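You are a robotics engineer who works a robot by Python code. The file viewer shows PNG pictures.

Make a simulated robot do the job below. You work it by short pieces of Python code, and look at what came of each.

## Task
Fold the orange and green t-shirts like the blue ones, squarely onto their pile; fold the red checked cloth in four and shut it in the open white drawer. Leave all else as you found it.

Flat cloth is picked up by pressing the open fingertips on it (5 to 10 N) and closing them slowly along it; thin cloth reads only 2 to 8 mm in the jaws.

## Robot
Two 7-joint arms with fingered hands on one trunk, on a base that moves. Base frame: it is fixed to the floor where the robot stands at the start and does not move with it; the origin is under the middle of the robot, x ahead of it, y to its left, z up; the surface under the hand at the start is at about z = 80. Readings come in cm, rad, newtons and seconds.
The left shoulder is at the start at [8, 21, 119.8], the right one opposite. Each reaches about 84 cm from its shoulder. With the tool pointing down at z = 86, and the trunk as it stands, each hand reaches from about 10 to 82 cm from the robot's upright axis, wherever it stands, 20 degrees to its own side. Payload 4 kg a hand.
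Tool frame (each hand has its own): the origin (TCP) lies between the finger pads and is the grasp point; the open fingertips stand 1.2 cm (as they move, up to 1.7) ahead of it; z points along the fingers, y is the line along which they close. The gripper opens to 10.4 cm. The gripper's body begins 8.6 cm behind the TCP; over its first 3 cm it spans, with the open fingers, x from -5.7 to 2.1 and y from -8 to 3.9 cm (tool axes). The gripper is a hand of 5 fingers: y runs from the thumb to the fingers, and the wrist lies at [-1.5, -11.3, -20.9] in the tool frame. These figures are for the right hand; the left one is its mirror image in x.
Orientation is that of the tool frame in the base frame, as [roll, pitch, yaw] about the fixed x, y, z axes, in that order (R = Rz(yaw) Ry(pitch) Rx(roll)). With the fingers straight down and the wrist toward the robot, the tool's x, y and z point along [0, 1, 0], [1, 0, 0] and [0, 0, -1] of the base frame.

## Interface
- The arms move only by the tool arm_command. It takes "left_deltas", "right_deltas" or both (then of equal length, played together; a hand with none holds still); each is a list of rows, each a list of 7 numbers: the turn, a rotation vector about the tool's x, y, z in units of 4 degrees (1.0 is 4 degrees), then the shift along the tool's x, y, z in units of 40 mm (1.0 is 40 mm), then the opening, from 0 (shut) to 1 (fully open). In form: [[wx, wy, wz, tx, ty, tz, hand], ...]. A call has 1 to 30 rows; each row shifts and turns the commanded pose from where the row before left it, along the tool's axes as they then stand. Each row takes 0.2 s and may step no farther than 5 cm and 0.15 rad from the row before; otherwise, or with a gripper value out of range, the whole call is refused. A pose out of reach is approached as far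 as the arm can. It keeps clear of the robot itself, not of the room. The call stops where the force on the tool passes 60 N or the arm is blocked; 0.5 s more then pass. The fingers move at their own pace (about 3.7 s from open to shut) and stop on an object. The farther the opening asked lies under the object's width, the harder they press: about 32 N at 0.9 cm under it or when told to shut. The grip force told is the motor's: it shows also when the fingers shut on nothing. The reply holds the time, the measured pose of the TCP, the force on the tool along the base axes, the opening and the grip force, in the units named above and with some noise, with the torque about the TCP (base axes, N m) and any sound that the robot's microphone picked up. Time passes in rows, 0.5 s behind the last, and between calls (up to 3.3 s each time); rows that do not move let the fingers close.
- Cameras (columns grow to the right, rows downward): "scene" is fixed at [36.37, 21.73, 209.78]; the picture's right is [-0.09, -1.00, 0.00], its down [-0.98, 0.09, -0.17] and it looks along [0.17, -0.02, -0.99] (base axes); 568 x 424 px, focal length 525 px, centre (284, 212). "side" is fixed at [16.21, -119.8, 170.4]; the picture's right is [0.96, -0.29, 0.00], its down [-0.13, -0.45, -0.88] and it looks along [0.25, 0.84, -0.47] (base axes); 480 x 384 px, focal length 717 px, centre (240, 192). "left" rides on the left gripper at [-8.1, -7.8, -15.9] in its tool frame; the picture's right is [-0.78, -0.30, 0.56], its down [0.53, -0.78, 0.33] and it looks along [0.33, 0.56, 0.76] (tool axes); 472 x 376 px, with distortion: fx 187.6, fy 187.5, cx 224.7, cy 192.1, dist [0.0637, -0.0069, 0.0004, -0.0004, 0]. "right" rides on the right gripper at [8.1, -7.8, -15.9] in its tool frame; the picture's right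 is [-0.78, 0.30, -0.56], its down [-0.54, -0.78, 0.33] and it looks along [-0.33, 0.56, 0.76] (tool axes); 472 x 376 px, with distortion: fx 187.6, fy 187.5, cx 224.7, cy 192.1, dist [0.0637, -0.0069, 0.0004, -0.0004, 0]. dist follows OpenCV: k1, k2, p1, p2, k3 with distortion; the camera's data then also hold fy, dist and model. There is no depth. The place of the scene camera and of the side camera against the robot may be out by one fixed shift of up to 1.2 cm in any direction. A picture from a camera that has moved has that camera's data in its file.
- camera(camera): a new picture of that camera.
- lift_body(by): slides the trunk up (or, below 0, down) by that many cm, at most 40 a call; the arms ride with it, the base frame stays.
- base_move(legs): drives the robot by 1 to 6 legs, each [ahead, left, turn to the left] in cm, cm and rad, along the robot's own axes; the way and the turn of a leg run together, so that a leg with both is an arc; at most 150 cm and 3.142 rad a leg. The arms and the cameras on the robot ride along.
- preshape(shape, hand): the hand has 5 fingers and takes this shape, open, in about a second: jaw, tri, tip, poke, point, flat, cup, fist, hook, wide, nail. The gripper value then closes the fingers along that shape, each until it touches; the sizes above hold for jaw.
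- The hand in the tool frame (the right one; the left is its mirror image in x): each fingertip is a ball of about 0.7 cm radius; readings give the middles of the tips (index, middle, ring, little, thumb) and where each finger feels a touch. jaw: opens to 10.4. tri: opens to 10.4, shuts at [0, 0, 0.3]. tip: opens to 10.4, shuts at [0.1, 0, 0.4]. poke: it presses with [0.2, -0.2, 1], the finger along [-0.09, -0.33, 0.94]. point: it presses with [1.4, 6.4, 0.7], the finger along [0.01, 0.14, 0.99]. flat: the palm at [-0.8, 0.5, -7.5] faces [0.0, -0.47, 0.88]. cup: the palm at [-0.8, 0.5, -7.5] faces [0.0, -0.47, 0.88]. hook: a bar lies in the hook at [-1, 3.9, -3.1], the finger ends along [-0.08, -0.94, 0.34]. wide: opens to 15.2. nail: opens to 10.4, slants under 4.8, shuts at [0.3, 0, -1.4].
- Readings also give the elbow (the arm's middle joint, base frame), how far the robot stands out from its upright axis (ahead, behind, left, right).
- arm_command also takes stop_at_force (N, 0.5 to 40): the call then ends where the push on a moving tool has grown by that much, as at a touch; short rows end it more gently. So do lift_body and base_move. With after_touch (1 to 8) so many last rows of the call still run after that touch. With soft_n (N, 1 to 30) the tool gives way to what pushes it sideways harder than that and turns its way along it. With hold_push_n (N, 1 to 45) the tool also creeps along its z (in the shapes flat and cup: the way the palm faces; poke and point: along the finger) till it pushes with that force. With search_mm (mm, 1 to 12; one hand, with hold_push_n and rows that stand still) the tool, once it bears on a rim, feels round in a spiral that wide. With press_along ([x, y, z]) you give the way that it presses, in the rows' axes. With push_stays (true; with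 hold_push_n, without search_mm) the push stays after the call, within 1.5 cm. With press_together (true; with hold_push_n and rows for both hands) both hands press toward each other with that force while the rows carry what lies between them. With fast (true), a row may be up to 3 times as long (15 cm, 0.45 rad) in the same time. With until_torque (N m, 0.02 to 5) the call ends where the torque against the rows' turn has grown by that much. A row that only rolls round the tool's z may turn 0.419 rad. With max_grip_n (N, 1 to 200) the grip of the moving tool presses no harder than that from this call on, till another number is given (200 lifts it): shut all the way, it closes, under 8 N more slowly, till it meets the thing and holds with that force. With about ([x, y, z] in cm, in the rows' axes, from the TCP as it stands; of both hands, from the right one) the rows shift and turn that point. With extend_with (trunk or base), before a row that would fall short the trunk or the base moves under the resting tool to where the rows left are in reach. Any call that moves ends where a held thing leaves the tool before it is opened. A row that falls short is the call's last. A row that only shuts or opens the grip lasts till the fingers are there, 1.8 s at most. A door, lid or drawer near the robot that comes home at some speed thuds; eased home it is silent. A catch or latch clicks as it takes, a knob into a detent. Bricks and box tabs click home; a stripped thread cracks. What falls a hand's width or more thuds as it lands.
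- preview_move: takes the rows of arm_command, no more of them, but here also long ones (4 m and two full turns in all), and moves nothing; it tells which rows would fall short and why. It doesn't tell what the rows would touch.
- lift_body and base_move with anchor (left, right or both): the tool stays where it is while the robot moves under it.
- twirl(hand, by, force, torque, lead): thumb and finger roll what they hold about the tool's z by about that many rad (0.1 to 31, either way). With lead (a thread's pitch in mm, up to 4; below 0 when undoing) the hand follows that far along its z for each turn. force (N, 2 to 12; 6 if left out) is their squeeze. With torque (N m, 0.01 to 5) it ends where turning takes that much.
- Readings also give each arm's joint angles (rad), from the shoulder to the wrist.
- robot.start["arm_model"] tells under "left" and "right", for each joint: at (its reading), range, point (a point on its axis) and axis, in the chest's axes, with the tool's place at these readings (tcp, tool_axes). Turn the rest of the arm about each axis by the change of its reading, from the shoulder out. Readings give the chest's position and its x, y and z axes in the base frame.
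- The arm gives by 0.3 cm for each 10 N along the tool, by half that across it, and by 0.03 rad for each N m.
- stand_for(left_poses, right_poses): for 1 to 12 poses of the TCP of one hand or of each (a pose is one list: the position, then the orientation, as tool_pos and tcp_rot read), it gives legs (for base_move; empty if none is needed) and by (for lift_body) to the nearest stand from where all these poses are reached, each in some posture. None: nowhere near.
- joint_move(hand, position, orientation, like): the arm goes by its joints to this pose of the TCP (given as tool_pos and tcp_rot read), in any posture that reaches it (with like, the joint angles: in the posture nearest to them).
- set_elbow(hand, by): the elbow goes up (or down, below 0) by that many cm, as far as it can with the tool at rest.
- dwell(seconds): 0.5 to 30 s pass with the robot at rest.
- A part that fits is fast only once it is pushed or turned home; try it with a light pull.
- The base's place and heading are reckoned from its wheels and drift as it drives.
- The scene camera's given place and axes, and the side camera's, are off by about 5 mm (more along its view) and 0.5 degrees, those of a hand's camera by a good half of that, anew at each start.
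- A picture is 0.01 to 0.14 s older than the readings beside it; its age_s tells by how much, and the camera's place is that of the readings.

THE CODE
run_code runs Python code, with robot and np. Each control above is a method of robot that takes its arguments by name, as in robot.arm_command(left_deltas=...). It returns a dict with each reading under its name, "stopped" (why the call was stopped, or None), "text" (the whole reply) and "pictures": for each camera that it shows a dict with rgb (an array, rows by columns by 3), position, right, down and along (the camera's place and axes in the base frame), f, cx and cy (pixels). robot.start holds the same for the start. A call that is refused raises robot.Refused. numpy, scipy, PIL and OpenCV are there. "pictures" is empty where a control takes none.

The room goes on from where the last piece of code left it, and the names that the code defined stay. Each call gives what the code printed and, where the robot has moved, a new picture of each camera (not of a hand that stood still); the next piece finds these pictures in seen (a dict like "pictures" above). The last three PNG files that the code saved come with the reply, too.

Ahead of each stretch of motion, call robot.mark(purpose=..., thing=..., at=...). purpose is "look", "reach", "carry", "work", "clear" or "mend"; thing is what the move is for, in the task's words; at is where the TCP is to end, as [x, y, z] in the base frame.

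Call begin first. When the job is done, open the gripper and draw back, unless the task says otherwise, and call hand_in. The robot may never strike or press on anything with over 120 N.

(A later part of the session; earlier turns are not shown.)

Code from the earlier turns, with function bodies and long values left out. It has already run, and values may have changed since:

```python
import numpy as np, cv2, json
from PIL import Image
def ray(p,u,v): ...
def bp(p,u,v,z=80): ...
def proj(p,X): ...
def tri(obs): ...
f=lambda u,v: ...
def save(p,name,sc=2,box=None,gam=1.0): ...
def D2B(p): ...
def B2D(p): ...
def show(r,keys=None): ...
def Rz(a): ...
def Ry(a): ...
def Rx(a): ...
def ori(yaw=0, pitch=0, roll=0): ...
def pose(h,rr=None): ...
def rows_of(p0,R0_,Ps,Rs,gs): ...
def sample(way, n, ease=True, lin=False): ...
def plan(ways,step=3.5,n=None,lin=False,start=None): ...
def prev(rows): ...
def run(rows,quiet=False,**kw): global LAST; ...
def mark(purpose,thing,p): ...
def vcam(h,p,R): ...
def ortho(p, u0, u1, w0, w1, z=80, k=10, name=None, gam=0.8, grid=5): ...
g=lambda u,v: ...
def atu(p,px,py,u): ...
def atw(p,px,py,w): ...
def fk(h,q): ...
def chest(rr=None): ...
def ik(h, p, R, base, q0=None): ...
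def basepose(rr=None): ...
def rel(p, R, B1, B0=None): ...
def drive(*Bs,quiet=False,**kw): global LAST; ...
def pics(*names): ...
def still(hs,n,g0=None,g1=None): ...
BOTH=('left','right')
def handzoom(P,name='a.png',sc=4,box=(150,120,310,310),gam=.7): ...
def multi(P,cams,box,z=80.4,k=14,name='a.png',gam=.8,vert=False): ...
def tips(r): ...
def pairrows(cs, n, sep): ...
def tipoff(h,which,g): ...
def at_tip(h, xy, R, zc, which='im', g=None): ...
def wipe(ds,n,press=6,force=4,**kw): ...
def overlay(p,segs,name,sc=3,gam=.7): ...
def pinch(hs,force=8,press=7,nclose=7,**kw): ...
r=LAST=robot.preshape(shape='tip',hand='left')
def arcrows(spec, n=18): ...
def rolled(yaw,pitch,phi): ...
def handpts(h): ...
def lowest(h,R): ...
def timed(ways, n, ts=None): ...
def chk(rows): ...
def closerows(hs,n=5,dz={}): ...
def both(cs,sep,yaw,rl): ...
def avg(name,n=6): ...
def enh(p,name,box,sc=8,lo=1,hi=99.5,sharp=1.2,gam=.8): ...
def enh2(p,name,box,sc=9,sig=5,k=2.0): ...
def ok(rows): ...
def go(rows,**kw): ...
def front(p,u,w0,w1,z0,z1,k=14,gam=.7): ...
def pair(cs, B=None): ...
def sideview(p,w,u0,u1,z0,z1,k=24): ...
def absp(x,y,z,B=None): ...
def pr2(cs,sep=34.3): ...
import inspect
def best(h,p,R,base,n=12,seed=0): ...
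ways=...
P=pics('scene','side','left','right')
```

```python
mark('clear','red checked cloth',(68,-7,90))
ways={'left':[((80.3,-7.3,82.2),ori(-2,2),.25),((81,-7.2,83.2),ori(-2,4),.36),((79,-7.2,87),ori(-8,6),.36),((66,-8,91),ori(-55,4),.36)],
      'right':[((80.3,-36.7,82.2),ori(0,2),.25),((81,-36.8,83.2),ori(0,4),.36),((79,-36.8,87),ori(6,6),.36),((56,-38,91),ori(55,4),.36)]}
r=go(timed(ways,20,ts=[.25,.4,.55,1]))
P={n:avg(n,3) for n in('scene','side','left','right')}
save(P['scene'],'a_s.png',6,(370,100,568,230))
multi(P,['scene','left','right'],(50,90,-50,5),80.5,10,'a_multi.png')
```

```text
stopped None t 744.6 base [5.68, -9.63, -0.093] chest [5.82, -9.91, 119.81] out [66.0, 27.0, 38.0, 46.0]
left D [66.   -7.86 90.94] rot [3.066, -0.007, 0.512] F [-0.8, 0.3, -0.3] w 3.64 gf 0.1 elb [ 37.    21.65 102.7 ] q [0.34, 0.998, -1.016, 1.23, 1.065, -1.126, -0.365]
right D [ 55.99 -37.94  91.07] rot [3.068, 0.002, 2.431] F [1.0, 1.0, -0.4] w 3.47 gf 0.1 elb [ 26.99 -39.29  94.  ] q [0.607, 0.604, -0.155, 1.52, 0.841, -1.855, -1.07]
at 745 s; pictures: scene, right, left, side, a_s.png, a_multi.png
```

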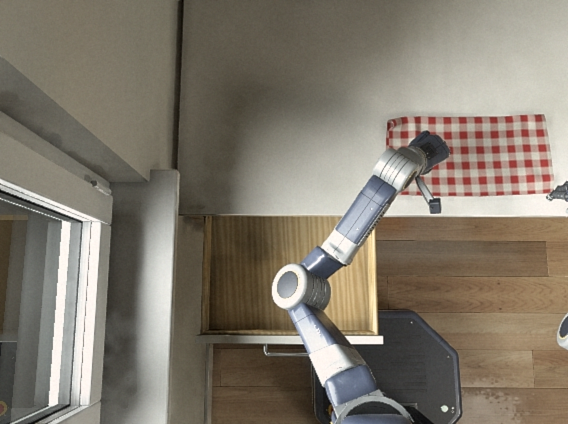

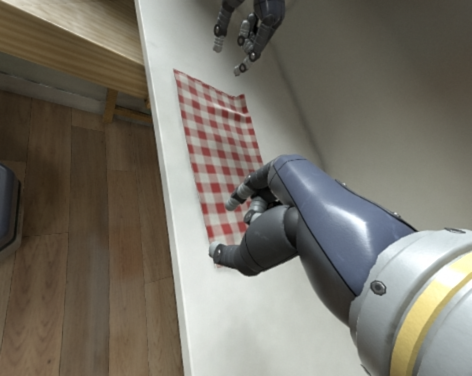

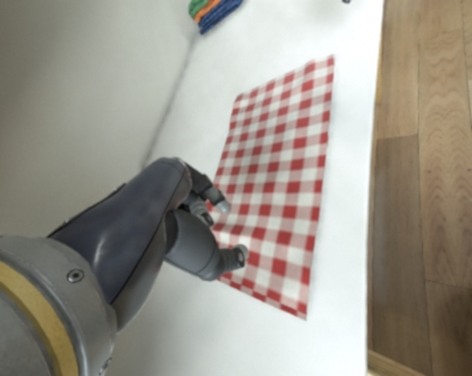

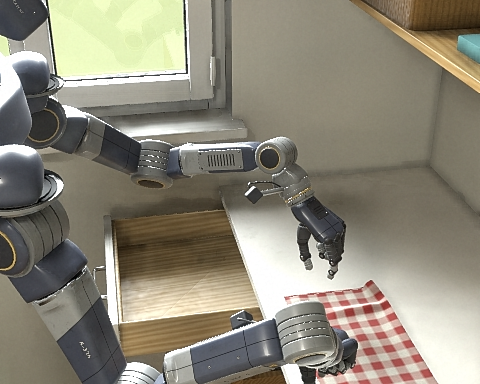

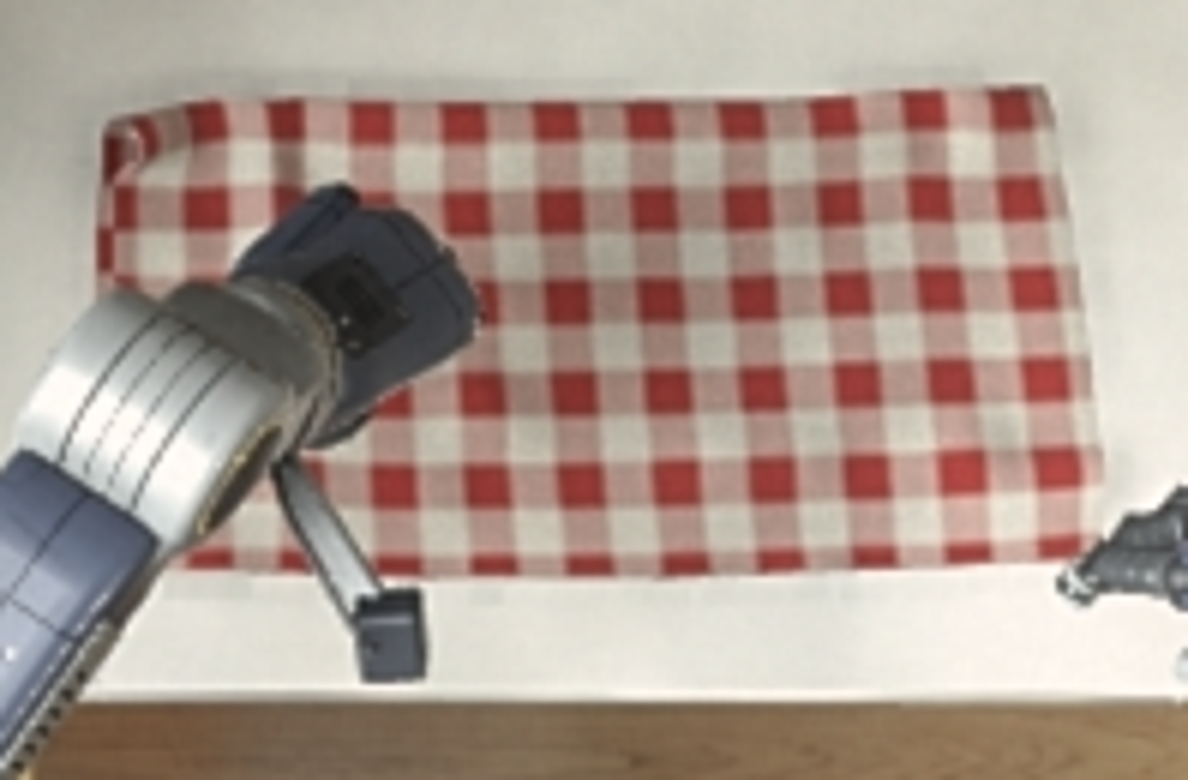

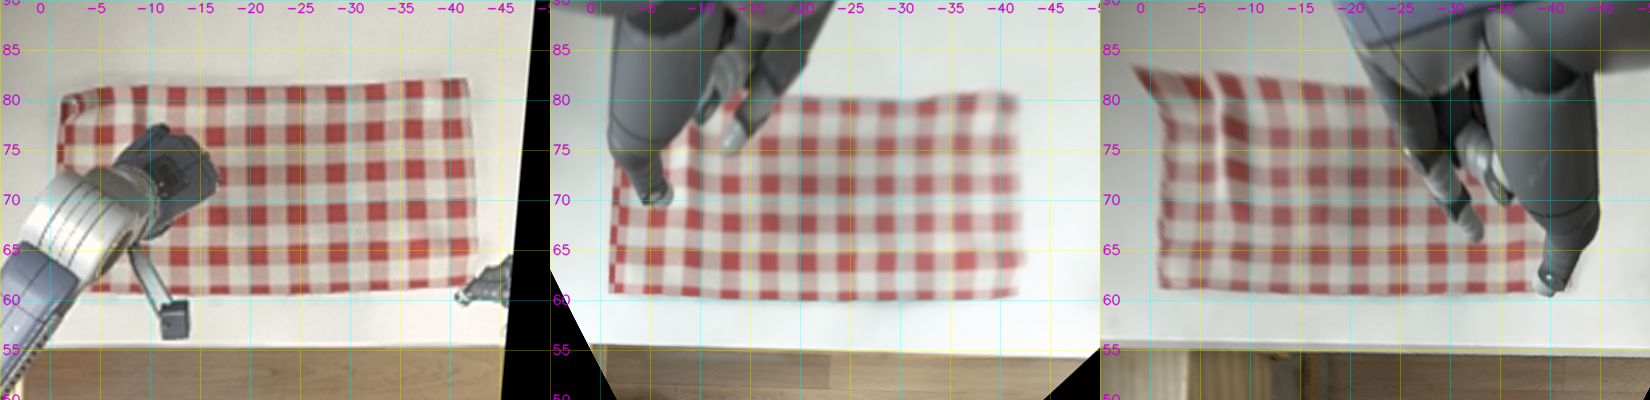

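```python
save(P['side'],'a_sd.png',7,(275,260,440,384))
save(P['left'],'a_l.png',4,(180,30,380,340))
save(P['right'],'a_r.png',5,(150,50,300,280))
```

```text
at 745 s; pictures: a_sd.png, a_l.png, a_r.png
```

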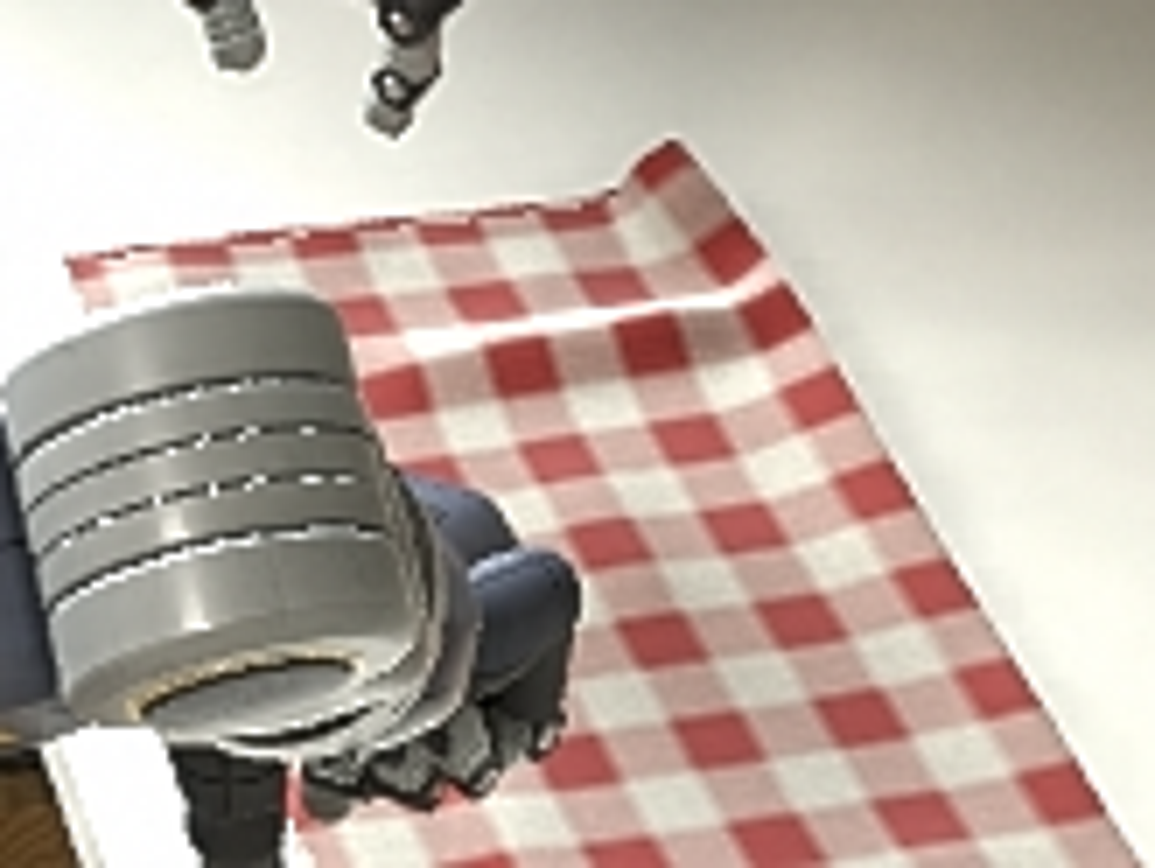

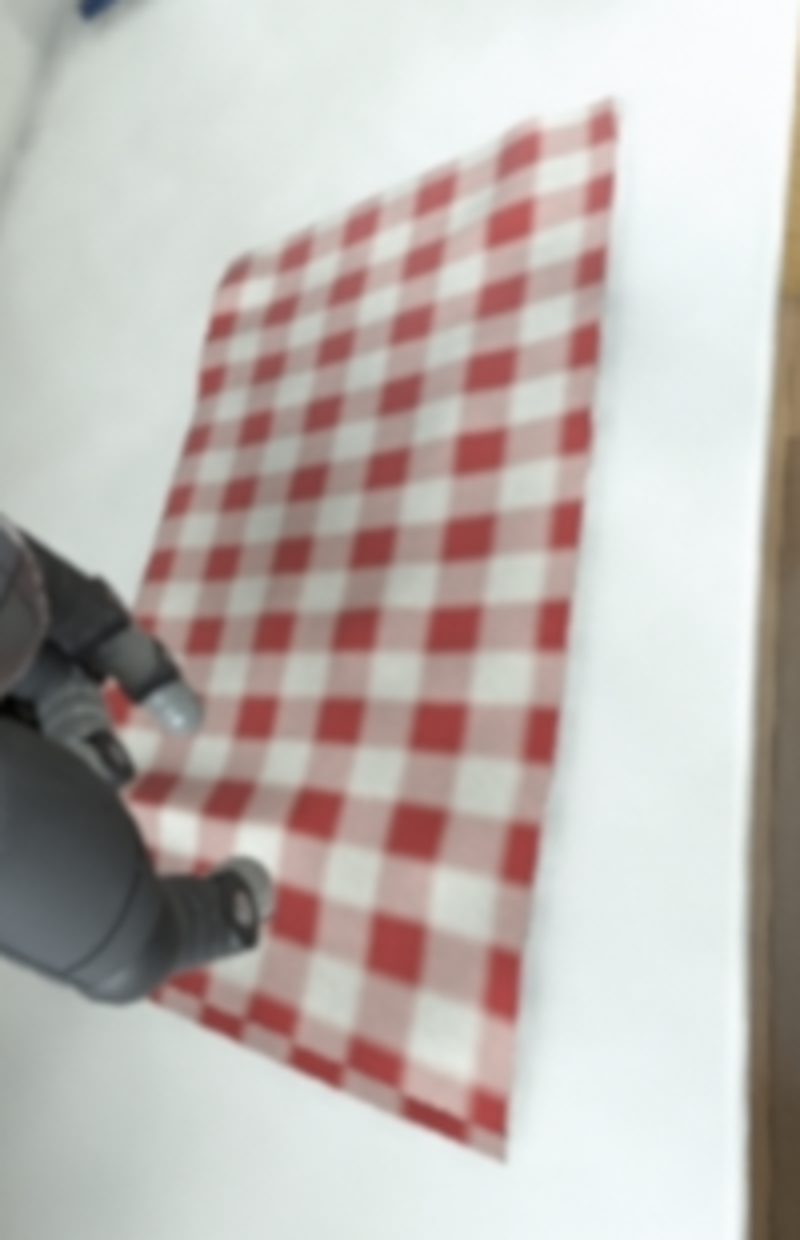

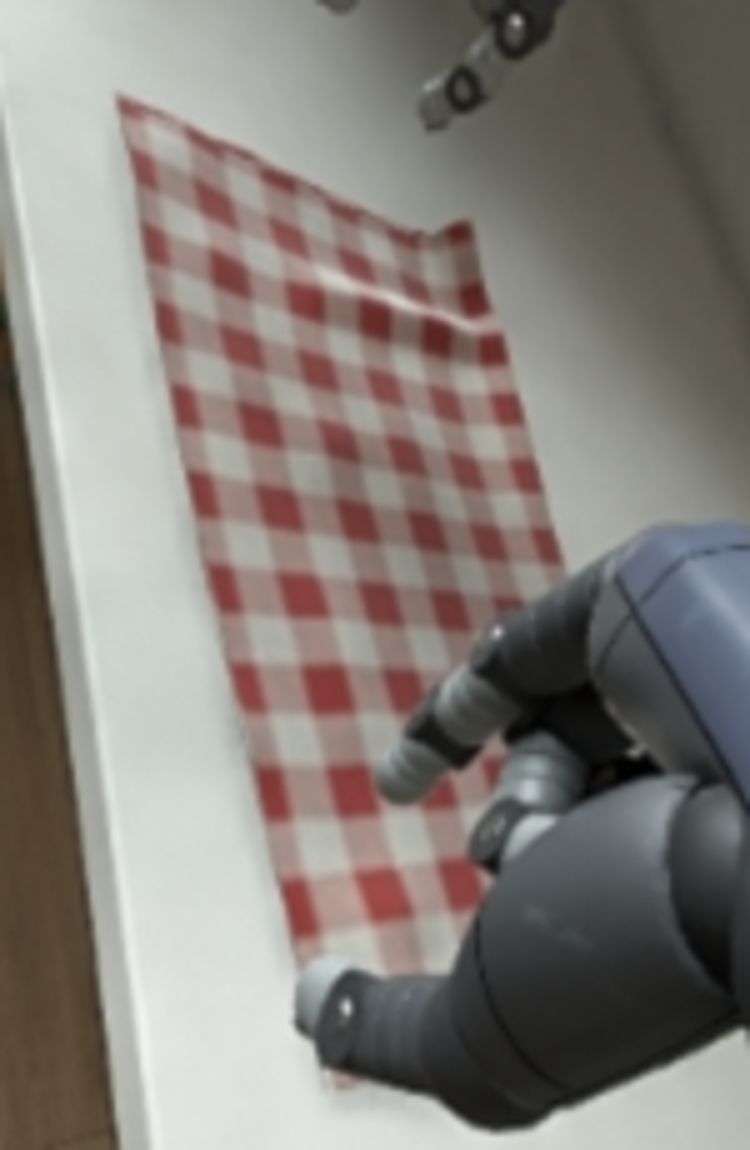

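```python
B1=(19,-13,0)
for h,p,R in[('left',(77.3,-21.6,81),ori(-89,0)),('right',(63.3,-21.9,81),ori(91,0)),('left',(72,-21.6,103),ori(-89,0)),('right',(58,-21.9,103),ori(91,0))]:
    q,e,pts=ik(h,p,R,(*B1,119.8));print(h,p,round(e,2),q.round(2),pts[3].round(0),pts[5].round(0))
```

```text
left (77.3, -21.6, 81) 0.01 [-0.17  1.11 -0.85  0.43  1.36 -1.14 -1.25] [ 53.   5. 105.] [ 79. -10. 102.]
right (63.3, -21.9, 81) 0.0 [ 0.28  0.43 -0.43  1.45  0.83 -1.71 -1.29] [ 37. -38.  92.] [ 65. -33. 102.]
left (72, -21.6, 103) 0.0 [ 0.03  1.32 -0.9   1.04  1.4  -1.48 -0.69] [ 55.  10. 111.] [ 73. -10. 124.]
right (58, -21.9, 103) 0.0 [ 0.45  0.89 -0.61  1.84  1.36 -1.99 -0.59] [ 46. -45. 100.] [ 60. -33. 124.]
at 745 s; pictures: none, as the robot has not moved
```

```python
def simpath(B,path,q=None):
    q=q or {'left':np.array([0.03,1.32,-0.9,1.04,1.4,-1.48,-0.69]),'right':np.array([0.45,0.89,-0.61,1.84,1.36,-1.99,-0.59])}
    for un,w,z,t in path:
        s=''
        for h,u,yaw,sg in(('left',un+14,-90,1),('right',un,90,-1)):
            q[h],e,pts=ik(h,(u,w,z),ori(yaw,sg*t),B,q[h]);s+=f' | {h[0]} e{e:.1f} {q[h].round(1)} elb{pts[3].round(0)}'
        print((un,w,z,t),s)
for B in[(0,-3,0,119.8),(2,-8,10,119.8)]:
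    print(B)
    simpath(B,[(44,-8,102,0),(33,-5,99,0),(33,-3,93,0),(33,10,86,5),(33,20,76,10),(33,28,71,15)])
p=P['scene']
print('floor seen to',B2D(bp(p,300,423,0)),B2D(bp(p,500,423,0)))
```

```text
(0, -3, 0, 119.8)
(44, -8, 102, 0)  | l e0.0 [ 0.   1.4 -0.9  0.8  1.4 -1.5 -0.9] elb[ 37.  20. 113.] | r e0.0 [ 0.3  1.  -0.7  1.6  1.3 -1.9 -0.6] elb[ 30. -33. 101.]
(33, -5, 99, 0)  | l e0.0 [ 0.3  1.1 -0.9  1.4  1.4 -1.5 -0.6] elb[ 32.  27. 105.] | r e0.0 [ 0.4  0.7 -0.8  2.   1.2 -1.9 -0.4] elb[ 25. -32.  96.]
(33, -3, 93, 0)  | l e0.0 [ 0.4  1.  -1.   1.5  1.3 -1.5 -0.8] elb[ 30.  28. 102.] | r e0.0 [ 0.4  0.5 -0.9  2.   1.  -1.8 -0.6] elb[ 20. -31.  93.]
(33, 10, 86, 5)  | l e0.0 [ 0.7  0.8 -1.   1.4  1.3 -1.6 -1.2] elb[21. 33. 97.] | r e0.0 [-0.1  0.6 -1.   1.6  0.8 -1.4 -0.4] elb[ 25. -25.  95.]
(33, 20, 76, 10)  | l e0.0 [ 0.9  0.7 -1.   1.   1.4 -1.6 -1.7] elb[19. 33. 96.] | r e0.0 [-0.5  0.8 -1.   1.   0.8 -1.1 -0.3] elb[ 26. -16.  97.]
(33, 28, 71, 15)  | l e0.0 [ 0.8  0.9 -0.9  0.4  1.5 -1.6 -2.2] elb[22. 34. 99.] | r e0.0 [-1.   1.1 -0.8  0.2  1.  -0.8 -0.6] elb[ 23.  -4. 104.]
(2, -8, 10, 119.8)
(44, -8, 102, 0)  | l e0.0 [-0.1  1.4 -0.9  0.7  1.5 -1.5 -1. ] elb[ 35.  18. 113.] | r e0.0 [ 0.4  0.9 -0.6  1.8  1.2 -1.9 -0.5] elb[ 34. -34.  99.]
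(33, -5, 99, 0)  | l e0.0 [ 0.2  1.1 -0.9  1.4  1.4 -1.6 -0.7] elb[ 30.  25. 105.] | r e0.0 [ 0.4  0.6 -0.8  2.2  1.  -1.9 -0.2] elb[ 29. -32.  95.]
(33, -3, 93, 0)  | l e0.0 [ 0.3  1.  -1.   1.4  1.3 -1.5 -0.9] elb[ 27.  26. 102.] | r e0.0 [ 0.4  0.4 -0.9  2.1  0.8 -1.8 -0.4] elb[ 24. -32.  92.]
(33, 10, 86, 5)  | l e0.0 [ 0.6  0.8 -1.   1.3  1.4 -1.6 -1.3] elb[20. 30. 99.] | r e0.0 [-0.   0.6 -1.   1.7  0.7 -1.4 -0.2] elb[ 29. -26.  94.]
(33, 20, 76, 10)  | l e0.0 [ 0.7  0.8 -1.   0.8  1.4 -1.6 -1.8] elb[19. 31. 98.] | r e0.0 [-0.4  0.8 -1.   1.1  0.7 -1.1 -0.2] elb[ 31. -17.  97.]
(33, 28, 71, 15)  | l e0.9 [ 0.5  1.  -0.9  0.1  1.5 -1.6 -2.3] elb[ 25.  30. 103.] | r e0.1 [-1.   1.1 -0.7  0.1  0.9 -0.8 -0.5] elb[ 25.  -4. 105.]
floor seen to [-11.33  18.83   0.  ] [-10.97 -57.06   0.  ]
at 745 s; pictures: none, as the robot has not moved
```

```python
mark('reach','red checked cloth',(77.3,-21.6,83.5))
drive((19,-13,0),quiet=True);print(basepose())
ways={'left':[((77.5,-18,87.5),ori(-80,2),.36),((77.3,-21.6,83.8),ori(-89,0),.36)],
      'right':[((64,-28,87.5),ori(82,2),.36),((63.3,-21.9,83.8),ori(91,0),.36)]}
r=go(timed(ways,12,ts=[.6,1]))
P={n:avg(n,3) for n in('scene','side','left','right')}
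multi(P,['scene','left','right'],(52,88,-48,4),80.7,10,'a_multi.png')
handzoom(P,'a_hz.png')
```

```text
[ 18.9  -13.01  -0.17]
stopped None t 749.5 base [17.56, -14.76, -0.099] chest [17.83, -15.04, 119.81] out [65.0, 27.0, 28.0, 30.0]
left D [ 77.34 -21.58  83.83] rot [3.138, 0.0, -0.08] F [-0.7, -0.4, -0.2] w 3.64 gf 0.0 elb [ 53.4    6.75 105.8 ] q [-0.098, 1.124, -0.927, 0.567, 1.396, -1.178, -1.154]
right D [ 63.33 -21.86  83.8 ] rot [3.142, 0.0, 3.063] F [0.7, 1.3, -0.3] w 3.47 gf 0.0 elb [ 37.93 -38.14  92.2 ] q [0.269, 0.463, -0.41, 1.518, 0.845, -1.773, -1.227]
at 750 s; pictures: scene, right, left, side, a_multi.png, a_hz.png
```

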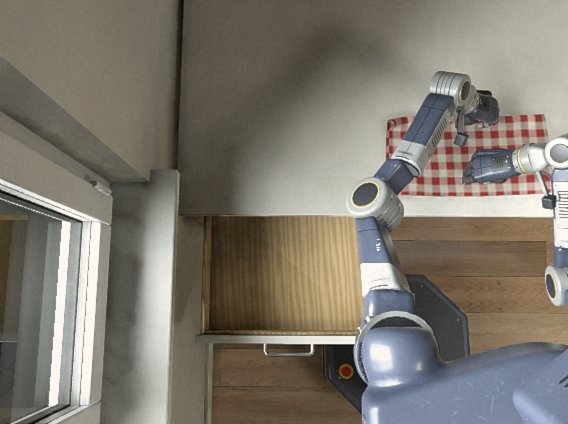

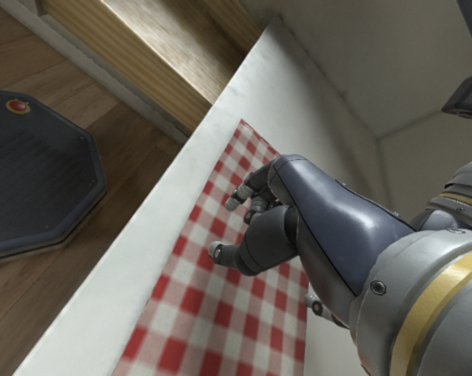

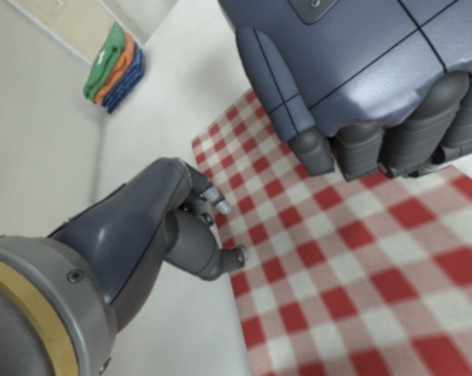

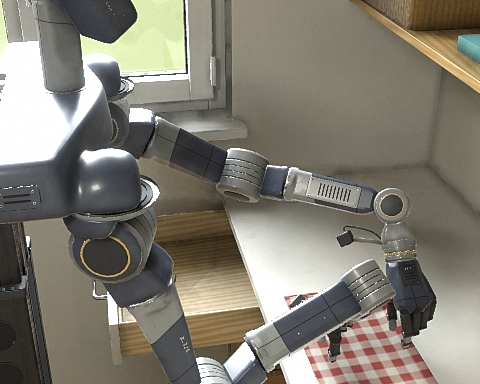

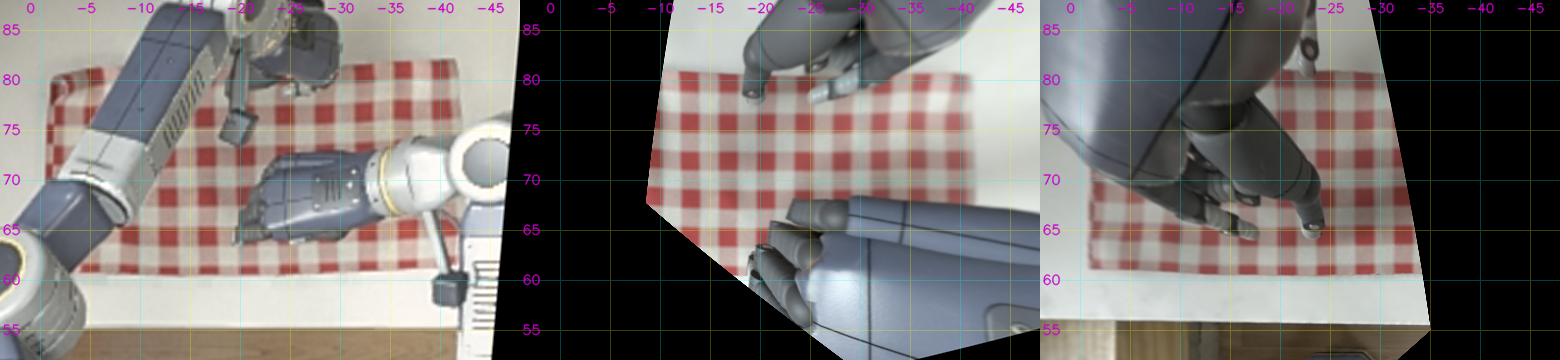

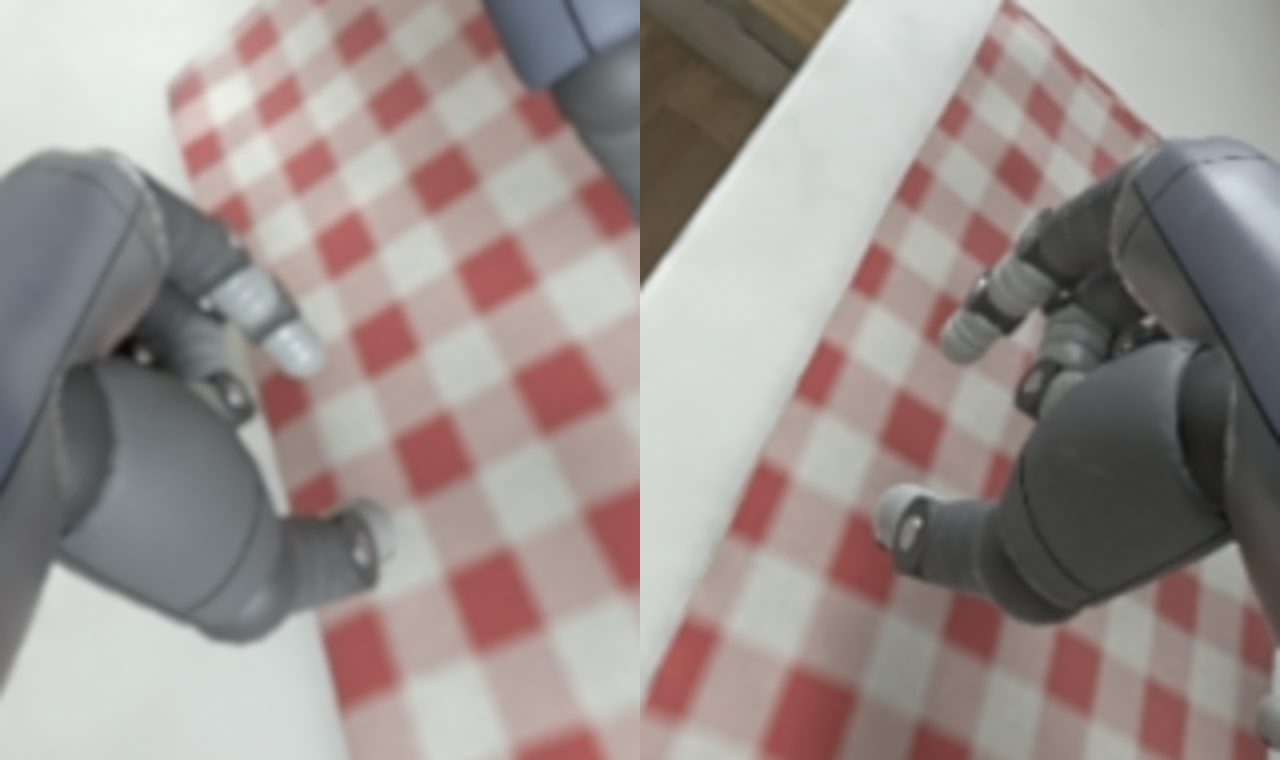

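```python
def ftD(h):
    import re
    t=np.array(LAST[h+'_fingertips']);p,R=pose(h);return p+t@R.T
for h in BOTH:
    F=ftD(h);print(h,'index',F[0].round(2),'thumb',F[4].round(2),'mid',((F[0]+F[4])/2).round(2), 'px',proj(P[h],D2B(F[0]))[0,:2].round(1),proj(P[h],D2B(F[4]))[0,:2].round(1))
a=ortho(P['left'],70,84,-34,-10,z=81.0,k=32,name='a1.png',grid=2)
b=ortho(P['right'],56,70,-34,-10,z=80.7,k=32,name='a1.png',grid=2)
Image.fromarray(np.vstack([a,b])).save('a1.png')
save(P['left'],'a2.png',10,(200,180,270,280));save(P['right'],'a3.png',10,(195,180,265,280))
```

```text
left index [ 77.35 -24.07  83.42] thumb [ 77.29 -19.    83.51] mid [ 77.32 -21.53  83.46] px [222.5 207.9] [237.2 251.6]
right index [ 63.3  -19.29  83.41] thumb [ 63.35 -24.61  83.55] mid [ 63.33 -21.95  83.48] px [228.1 207. ] [212.5 252.7]
at 750 s; pictures: a1.png, a2.png, a3.png
```

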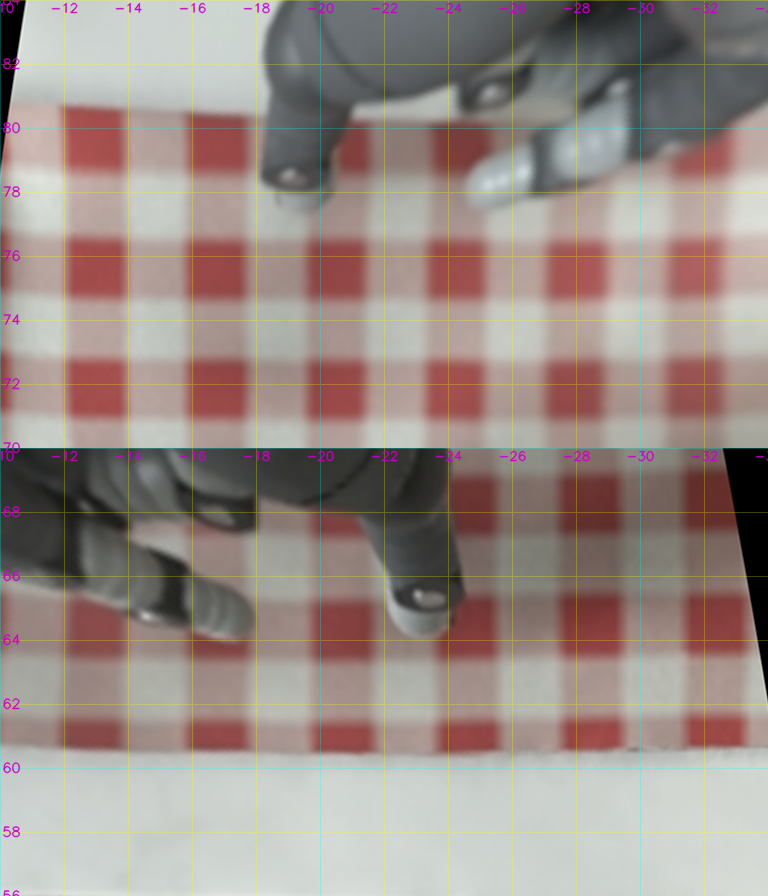

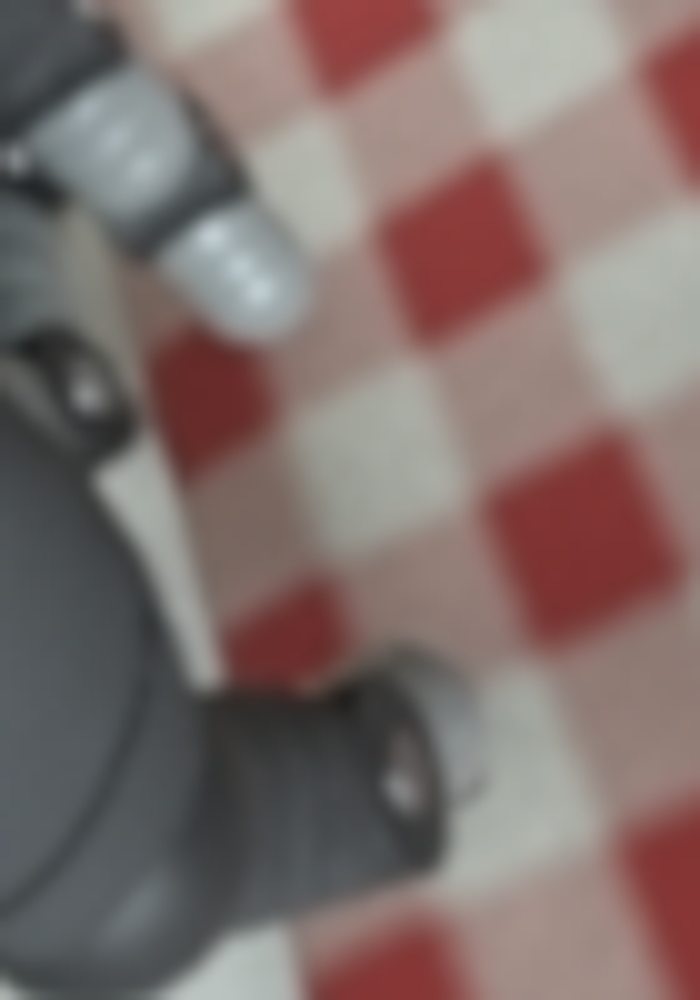

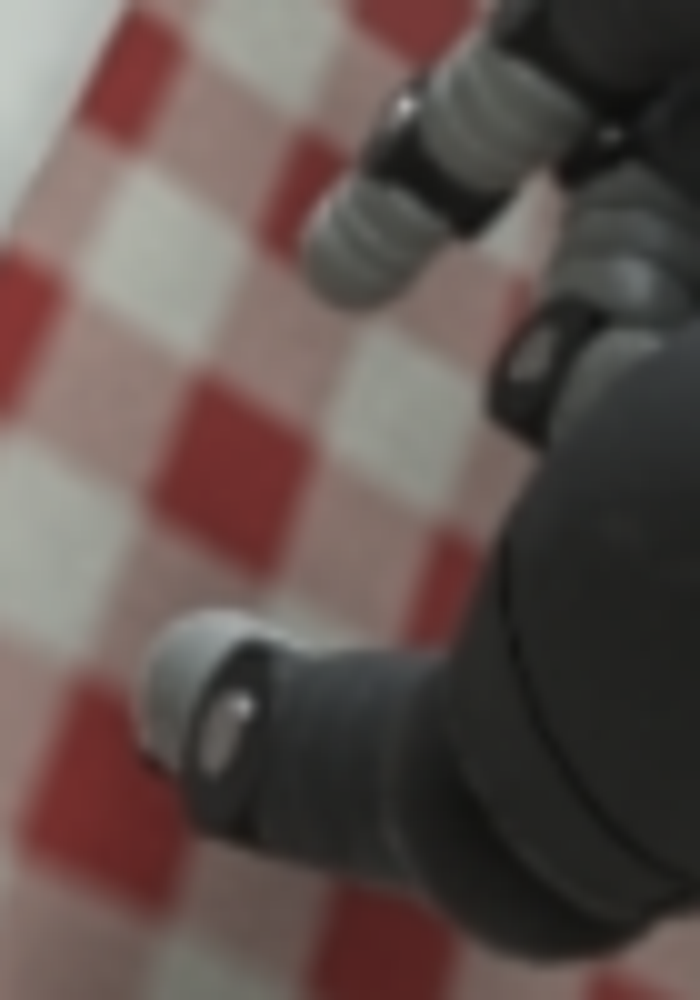

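```python
mark('reach','red checked cloth',(77.3,-21.8,81.2))
go(timed({'left':[((77.3,-21.8,81.9),ori(-89,0))],'right':[((63.6,-21.8,81.9),ori(91,0))]},3),quiet=True)
r=pinch(BOTH,force=7,press=5,nclose=8)
P=pics('scene','left','right')
handzoom(P,'a_hz.png')
```

```text
stopped None t 756.5 base [17.57, -14.76, -0.099] chest [17.68, -15.06, 119.81] out [65.0, 27.0, 28.0, 30.0]
left D [ 77.35 -21.99  81.09] rot [-3.141, -0.002, -0.082] F [-0.7, -1.5, 5.9] w 1.13 gf 10.1 elb [ 53.14   5.22 105.4 ] q [-0.152, 1.11, -0.901, 0.456, 1.401, -1.133, -1.232]
right D [ 63.61 -21.87  81.14] rot [-3.142, 0.003, 3.061] F [0.3, 0.8, 5.8] w 1.06 gf 10.2 elb [ 37.21 -38.01  91.9 ] q [0.269, 0.438, -0.417, 1.454, 0.824, -1.709, -1.288]
['left_fingertips: [[-0.19, 0.7, 0.21], [0.88, -0.45, -5.71], [2.48, -0.69, -6.42], [3.55, -0.62, -6.9], [-0.07, -0.72, 0.07]]', 'right_fingertips: [[0.12, 0.86, 0.17], [-0.79, -0.34, -5.62], [-2.39, -0.64, -6.45], [-3.54, -0.7, -6.91], [0.0, -0.64, 0.12]]']
at 756 s; pictures: scene, right, left, side, a_hz.png
```

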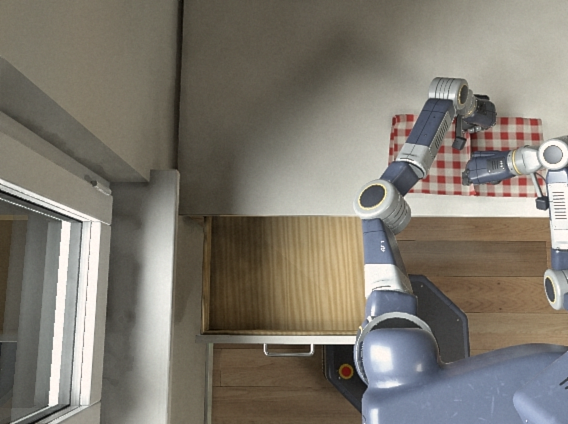

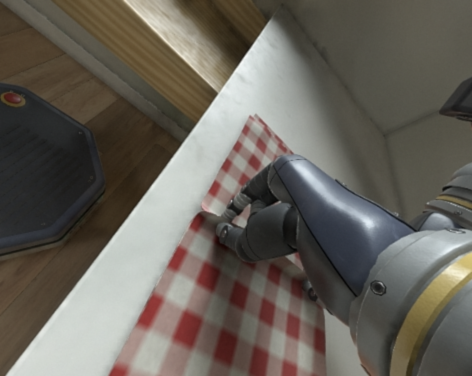

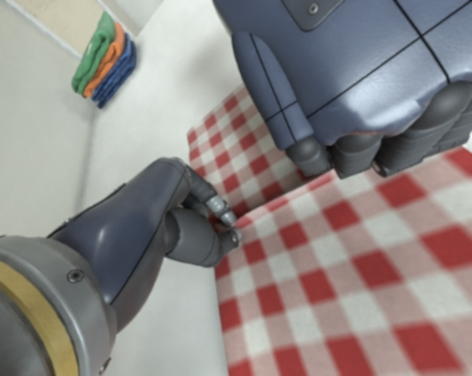

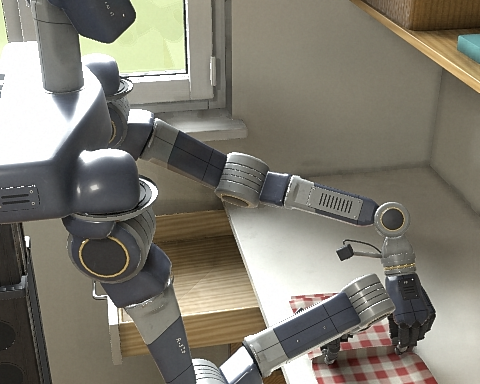

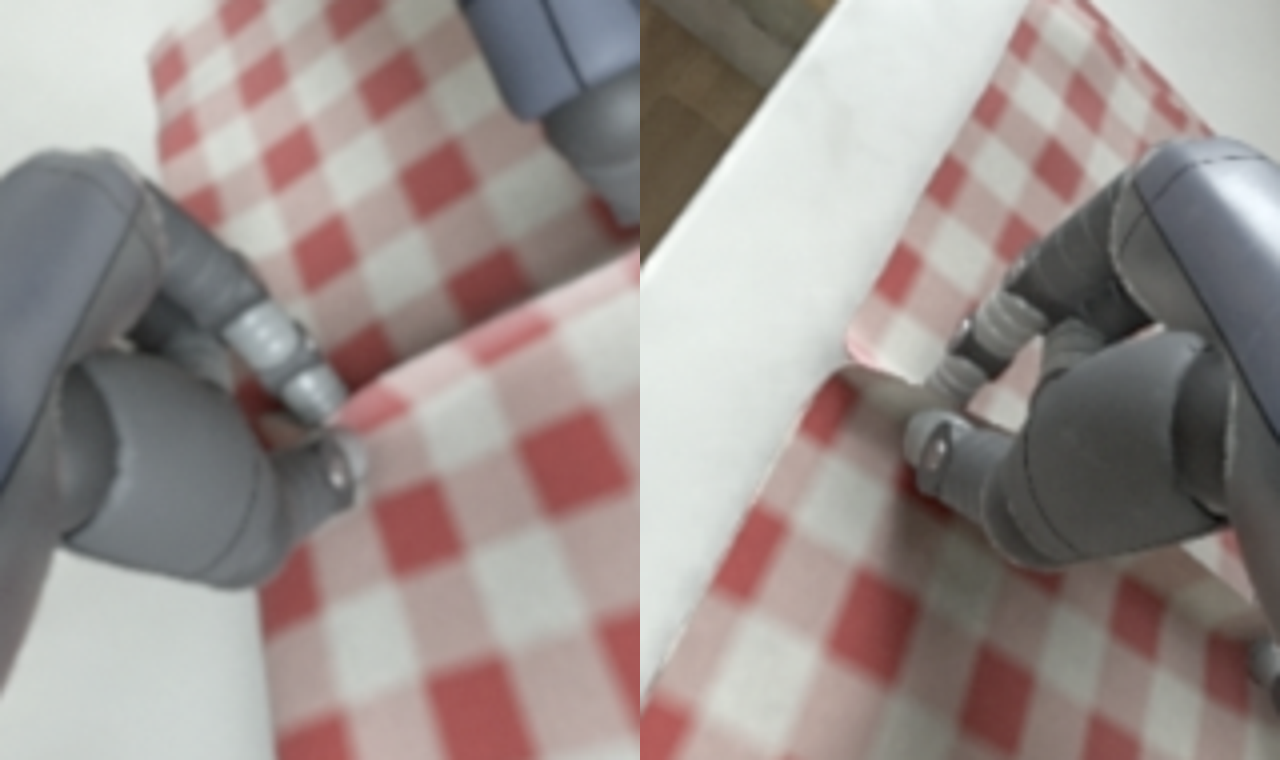

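```python
P={n:avg(n,4) for n in('scene','side','right')}
save(P['scene'],'a_s.png',6,(370,100,568,230))
save(P['side'],'a_sd.png',7,(275,270,440,384))
save(P['right'],'a_r.png',6,(150,100,300,280))
```

```text
at 756 s; pictures: a_s.png, a_sd.png, a_r.png
```

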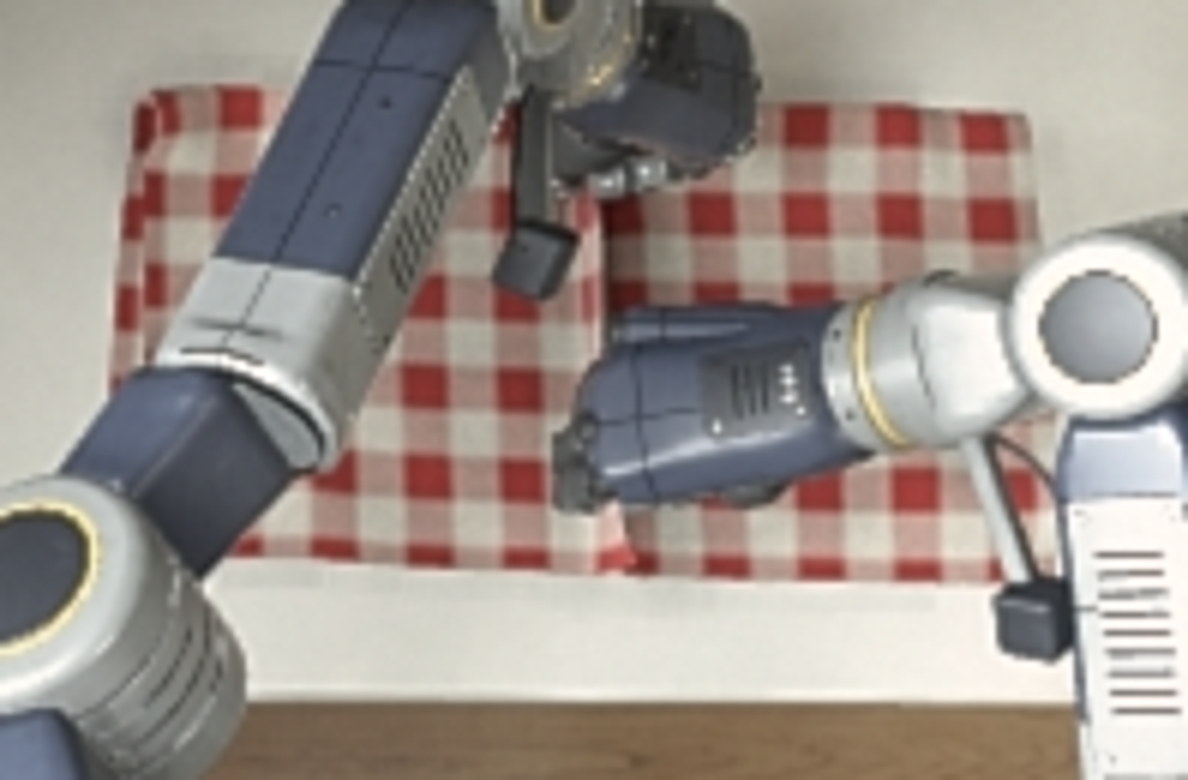

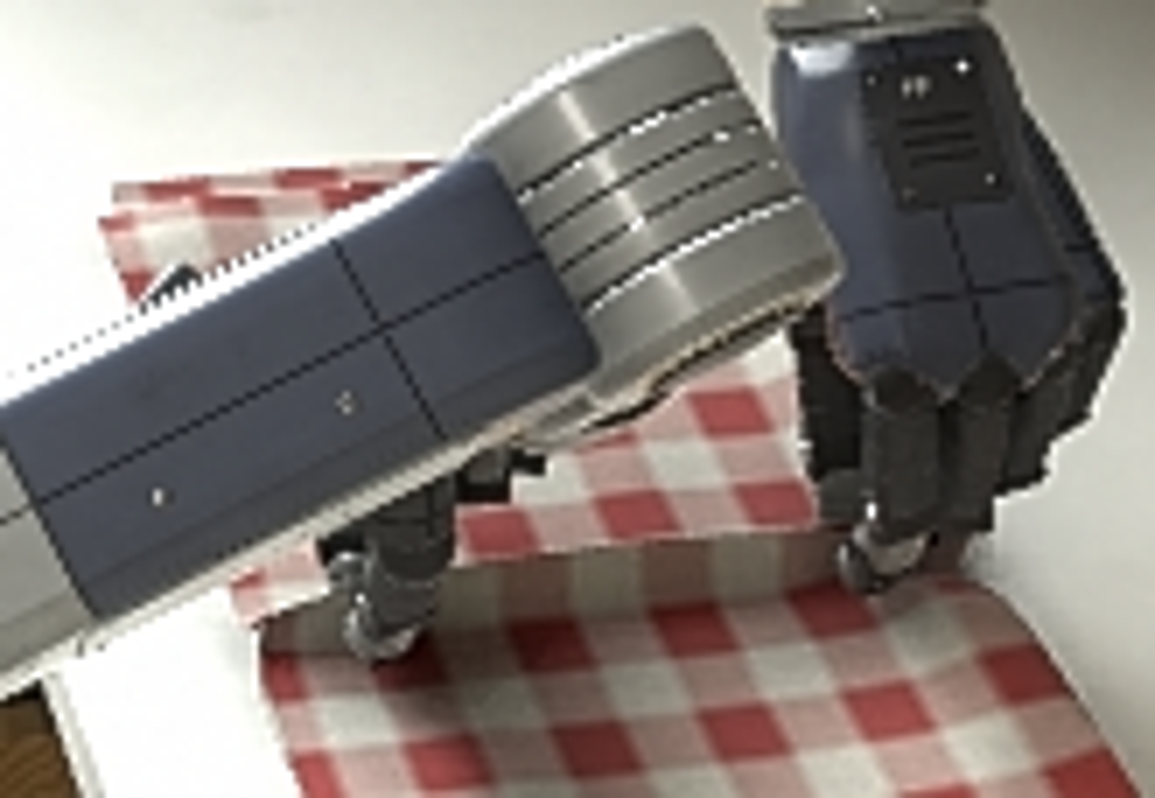

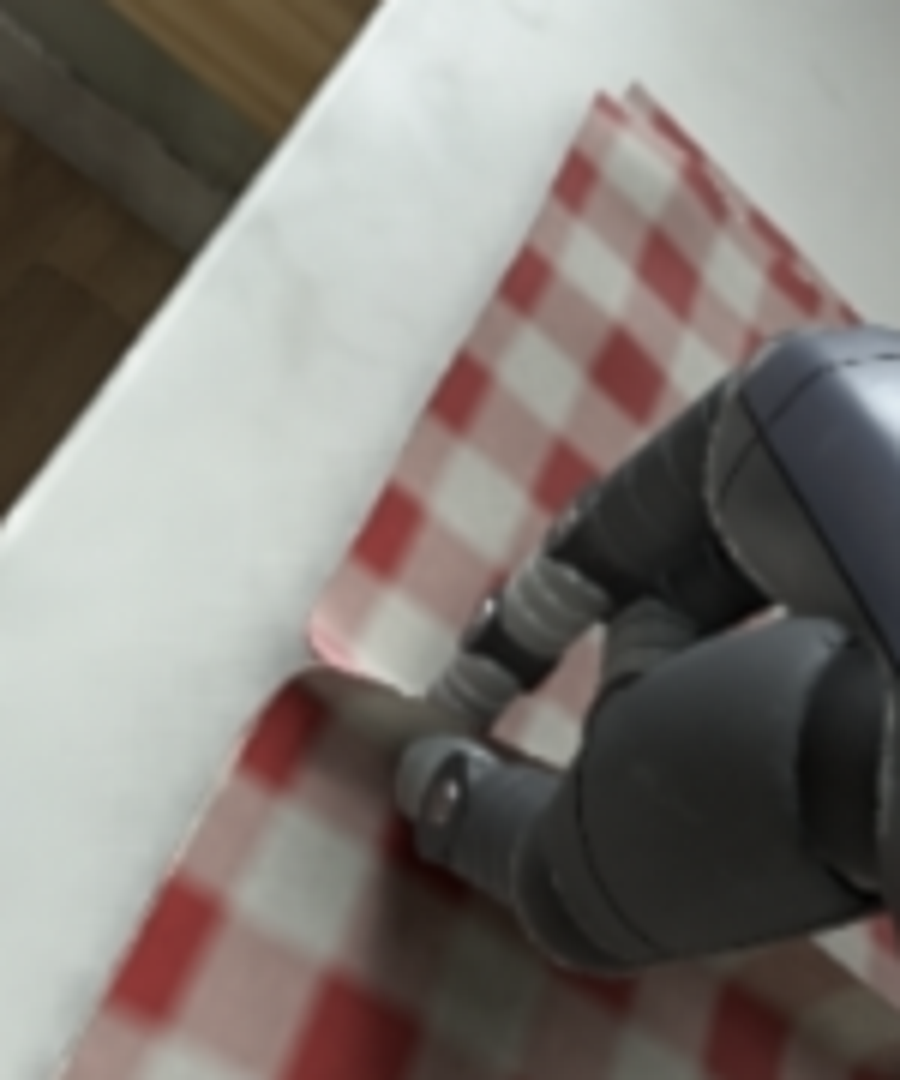

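```python
mark('work','red checked cloth',(77,-21.9,87))
r=go(timed({'left':[((77.1,-21.9,87),ori(-89,0))],'right':[((63.6,-21.9,87),ori(91,0))]},7))
P={n:avg(n,4) for n in('scene','side','right','left')}
save(P['scene'],'a_s.png',6,(370,100,568,230))
save(P['side'],'a_sd.png',7,(275,270,440,384))
save(P['right'],'a_r.png',6,(150,100,300,280))
```

```text
stopped None t 758.8 base [17.56, -14.76, -0.099] chest [17.84, -15.05, 119.81] out [65.0, 27.0, 28.0, 31.0]
left D [ 77.05 -21.66  86.59] rot [-3.136, 0.002, -0.073] F [-0.1, -0.8, -1.2] w 1.1 gf 9.7 elb [ 53.66   7.18 106.2 ] q [-0.077, 1.14, -0.909, 0.651, 1.347, -1.23, -1.065]
right D [ 63.68 -21.82  86.67] rot [-3.142, 0.0, 3.063] F [-0.8, 0.7, -0.8] w 0.99 gf 9.9 elb [ 39.45 -38.29  92.9 ] q [0.251, 0.52, -0.393, 1.546, 0.873, -1.831, -1.164]
at 759 s; pictures: scene, right, left, side, a_s.png, a_sd.png, a_r.png
```

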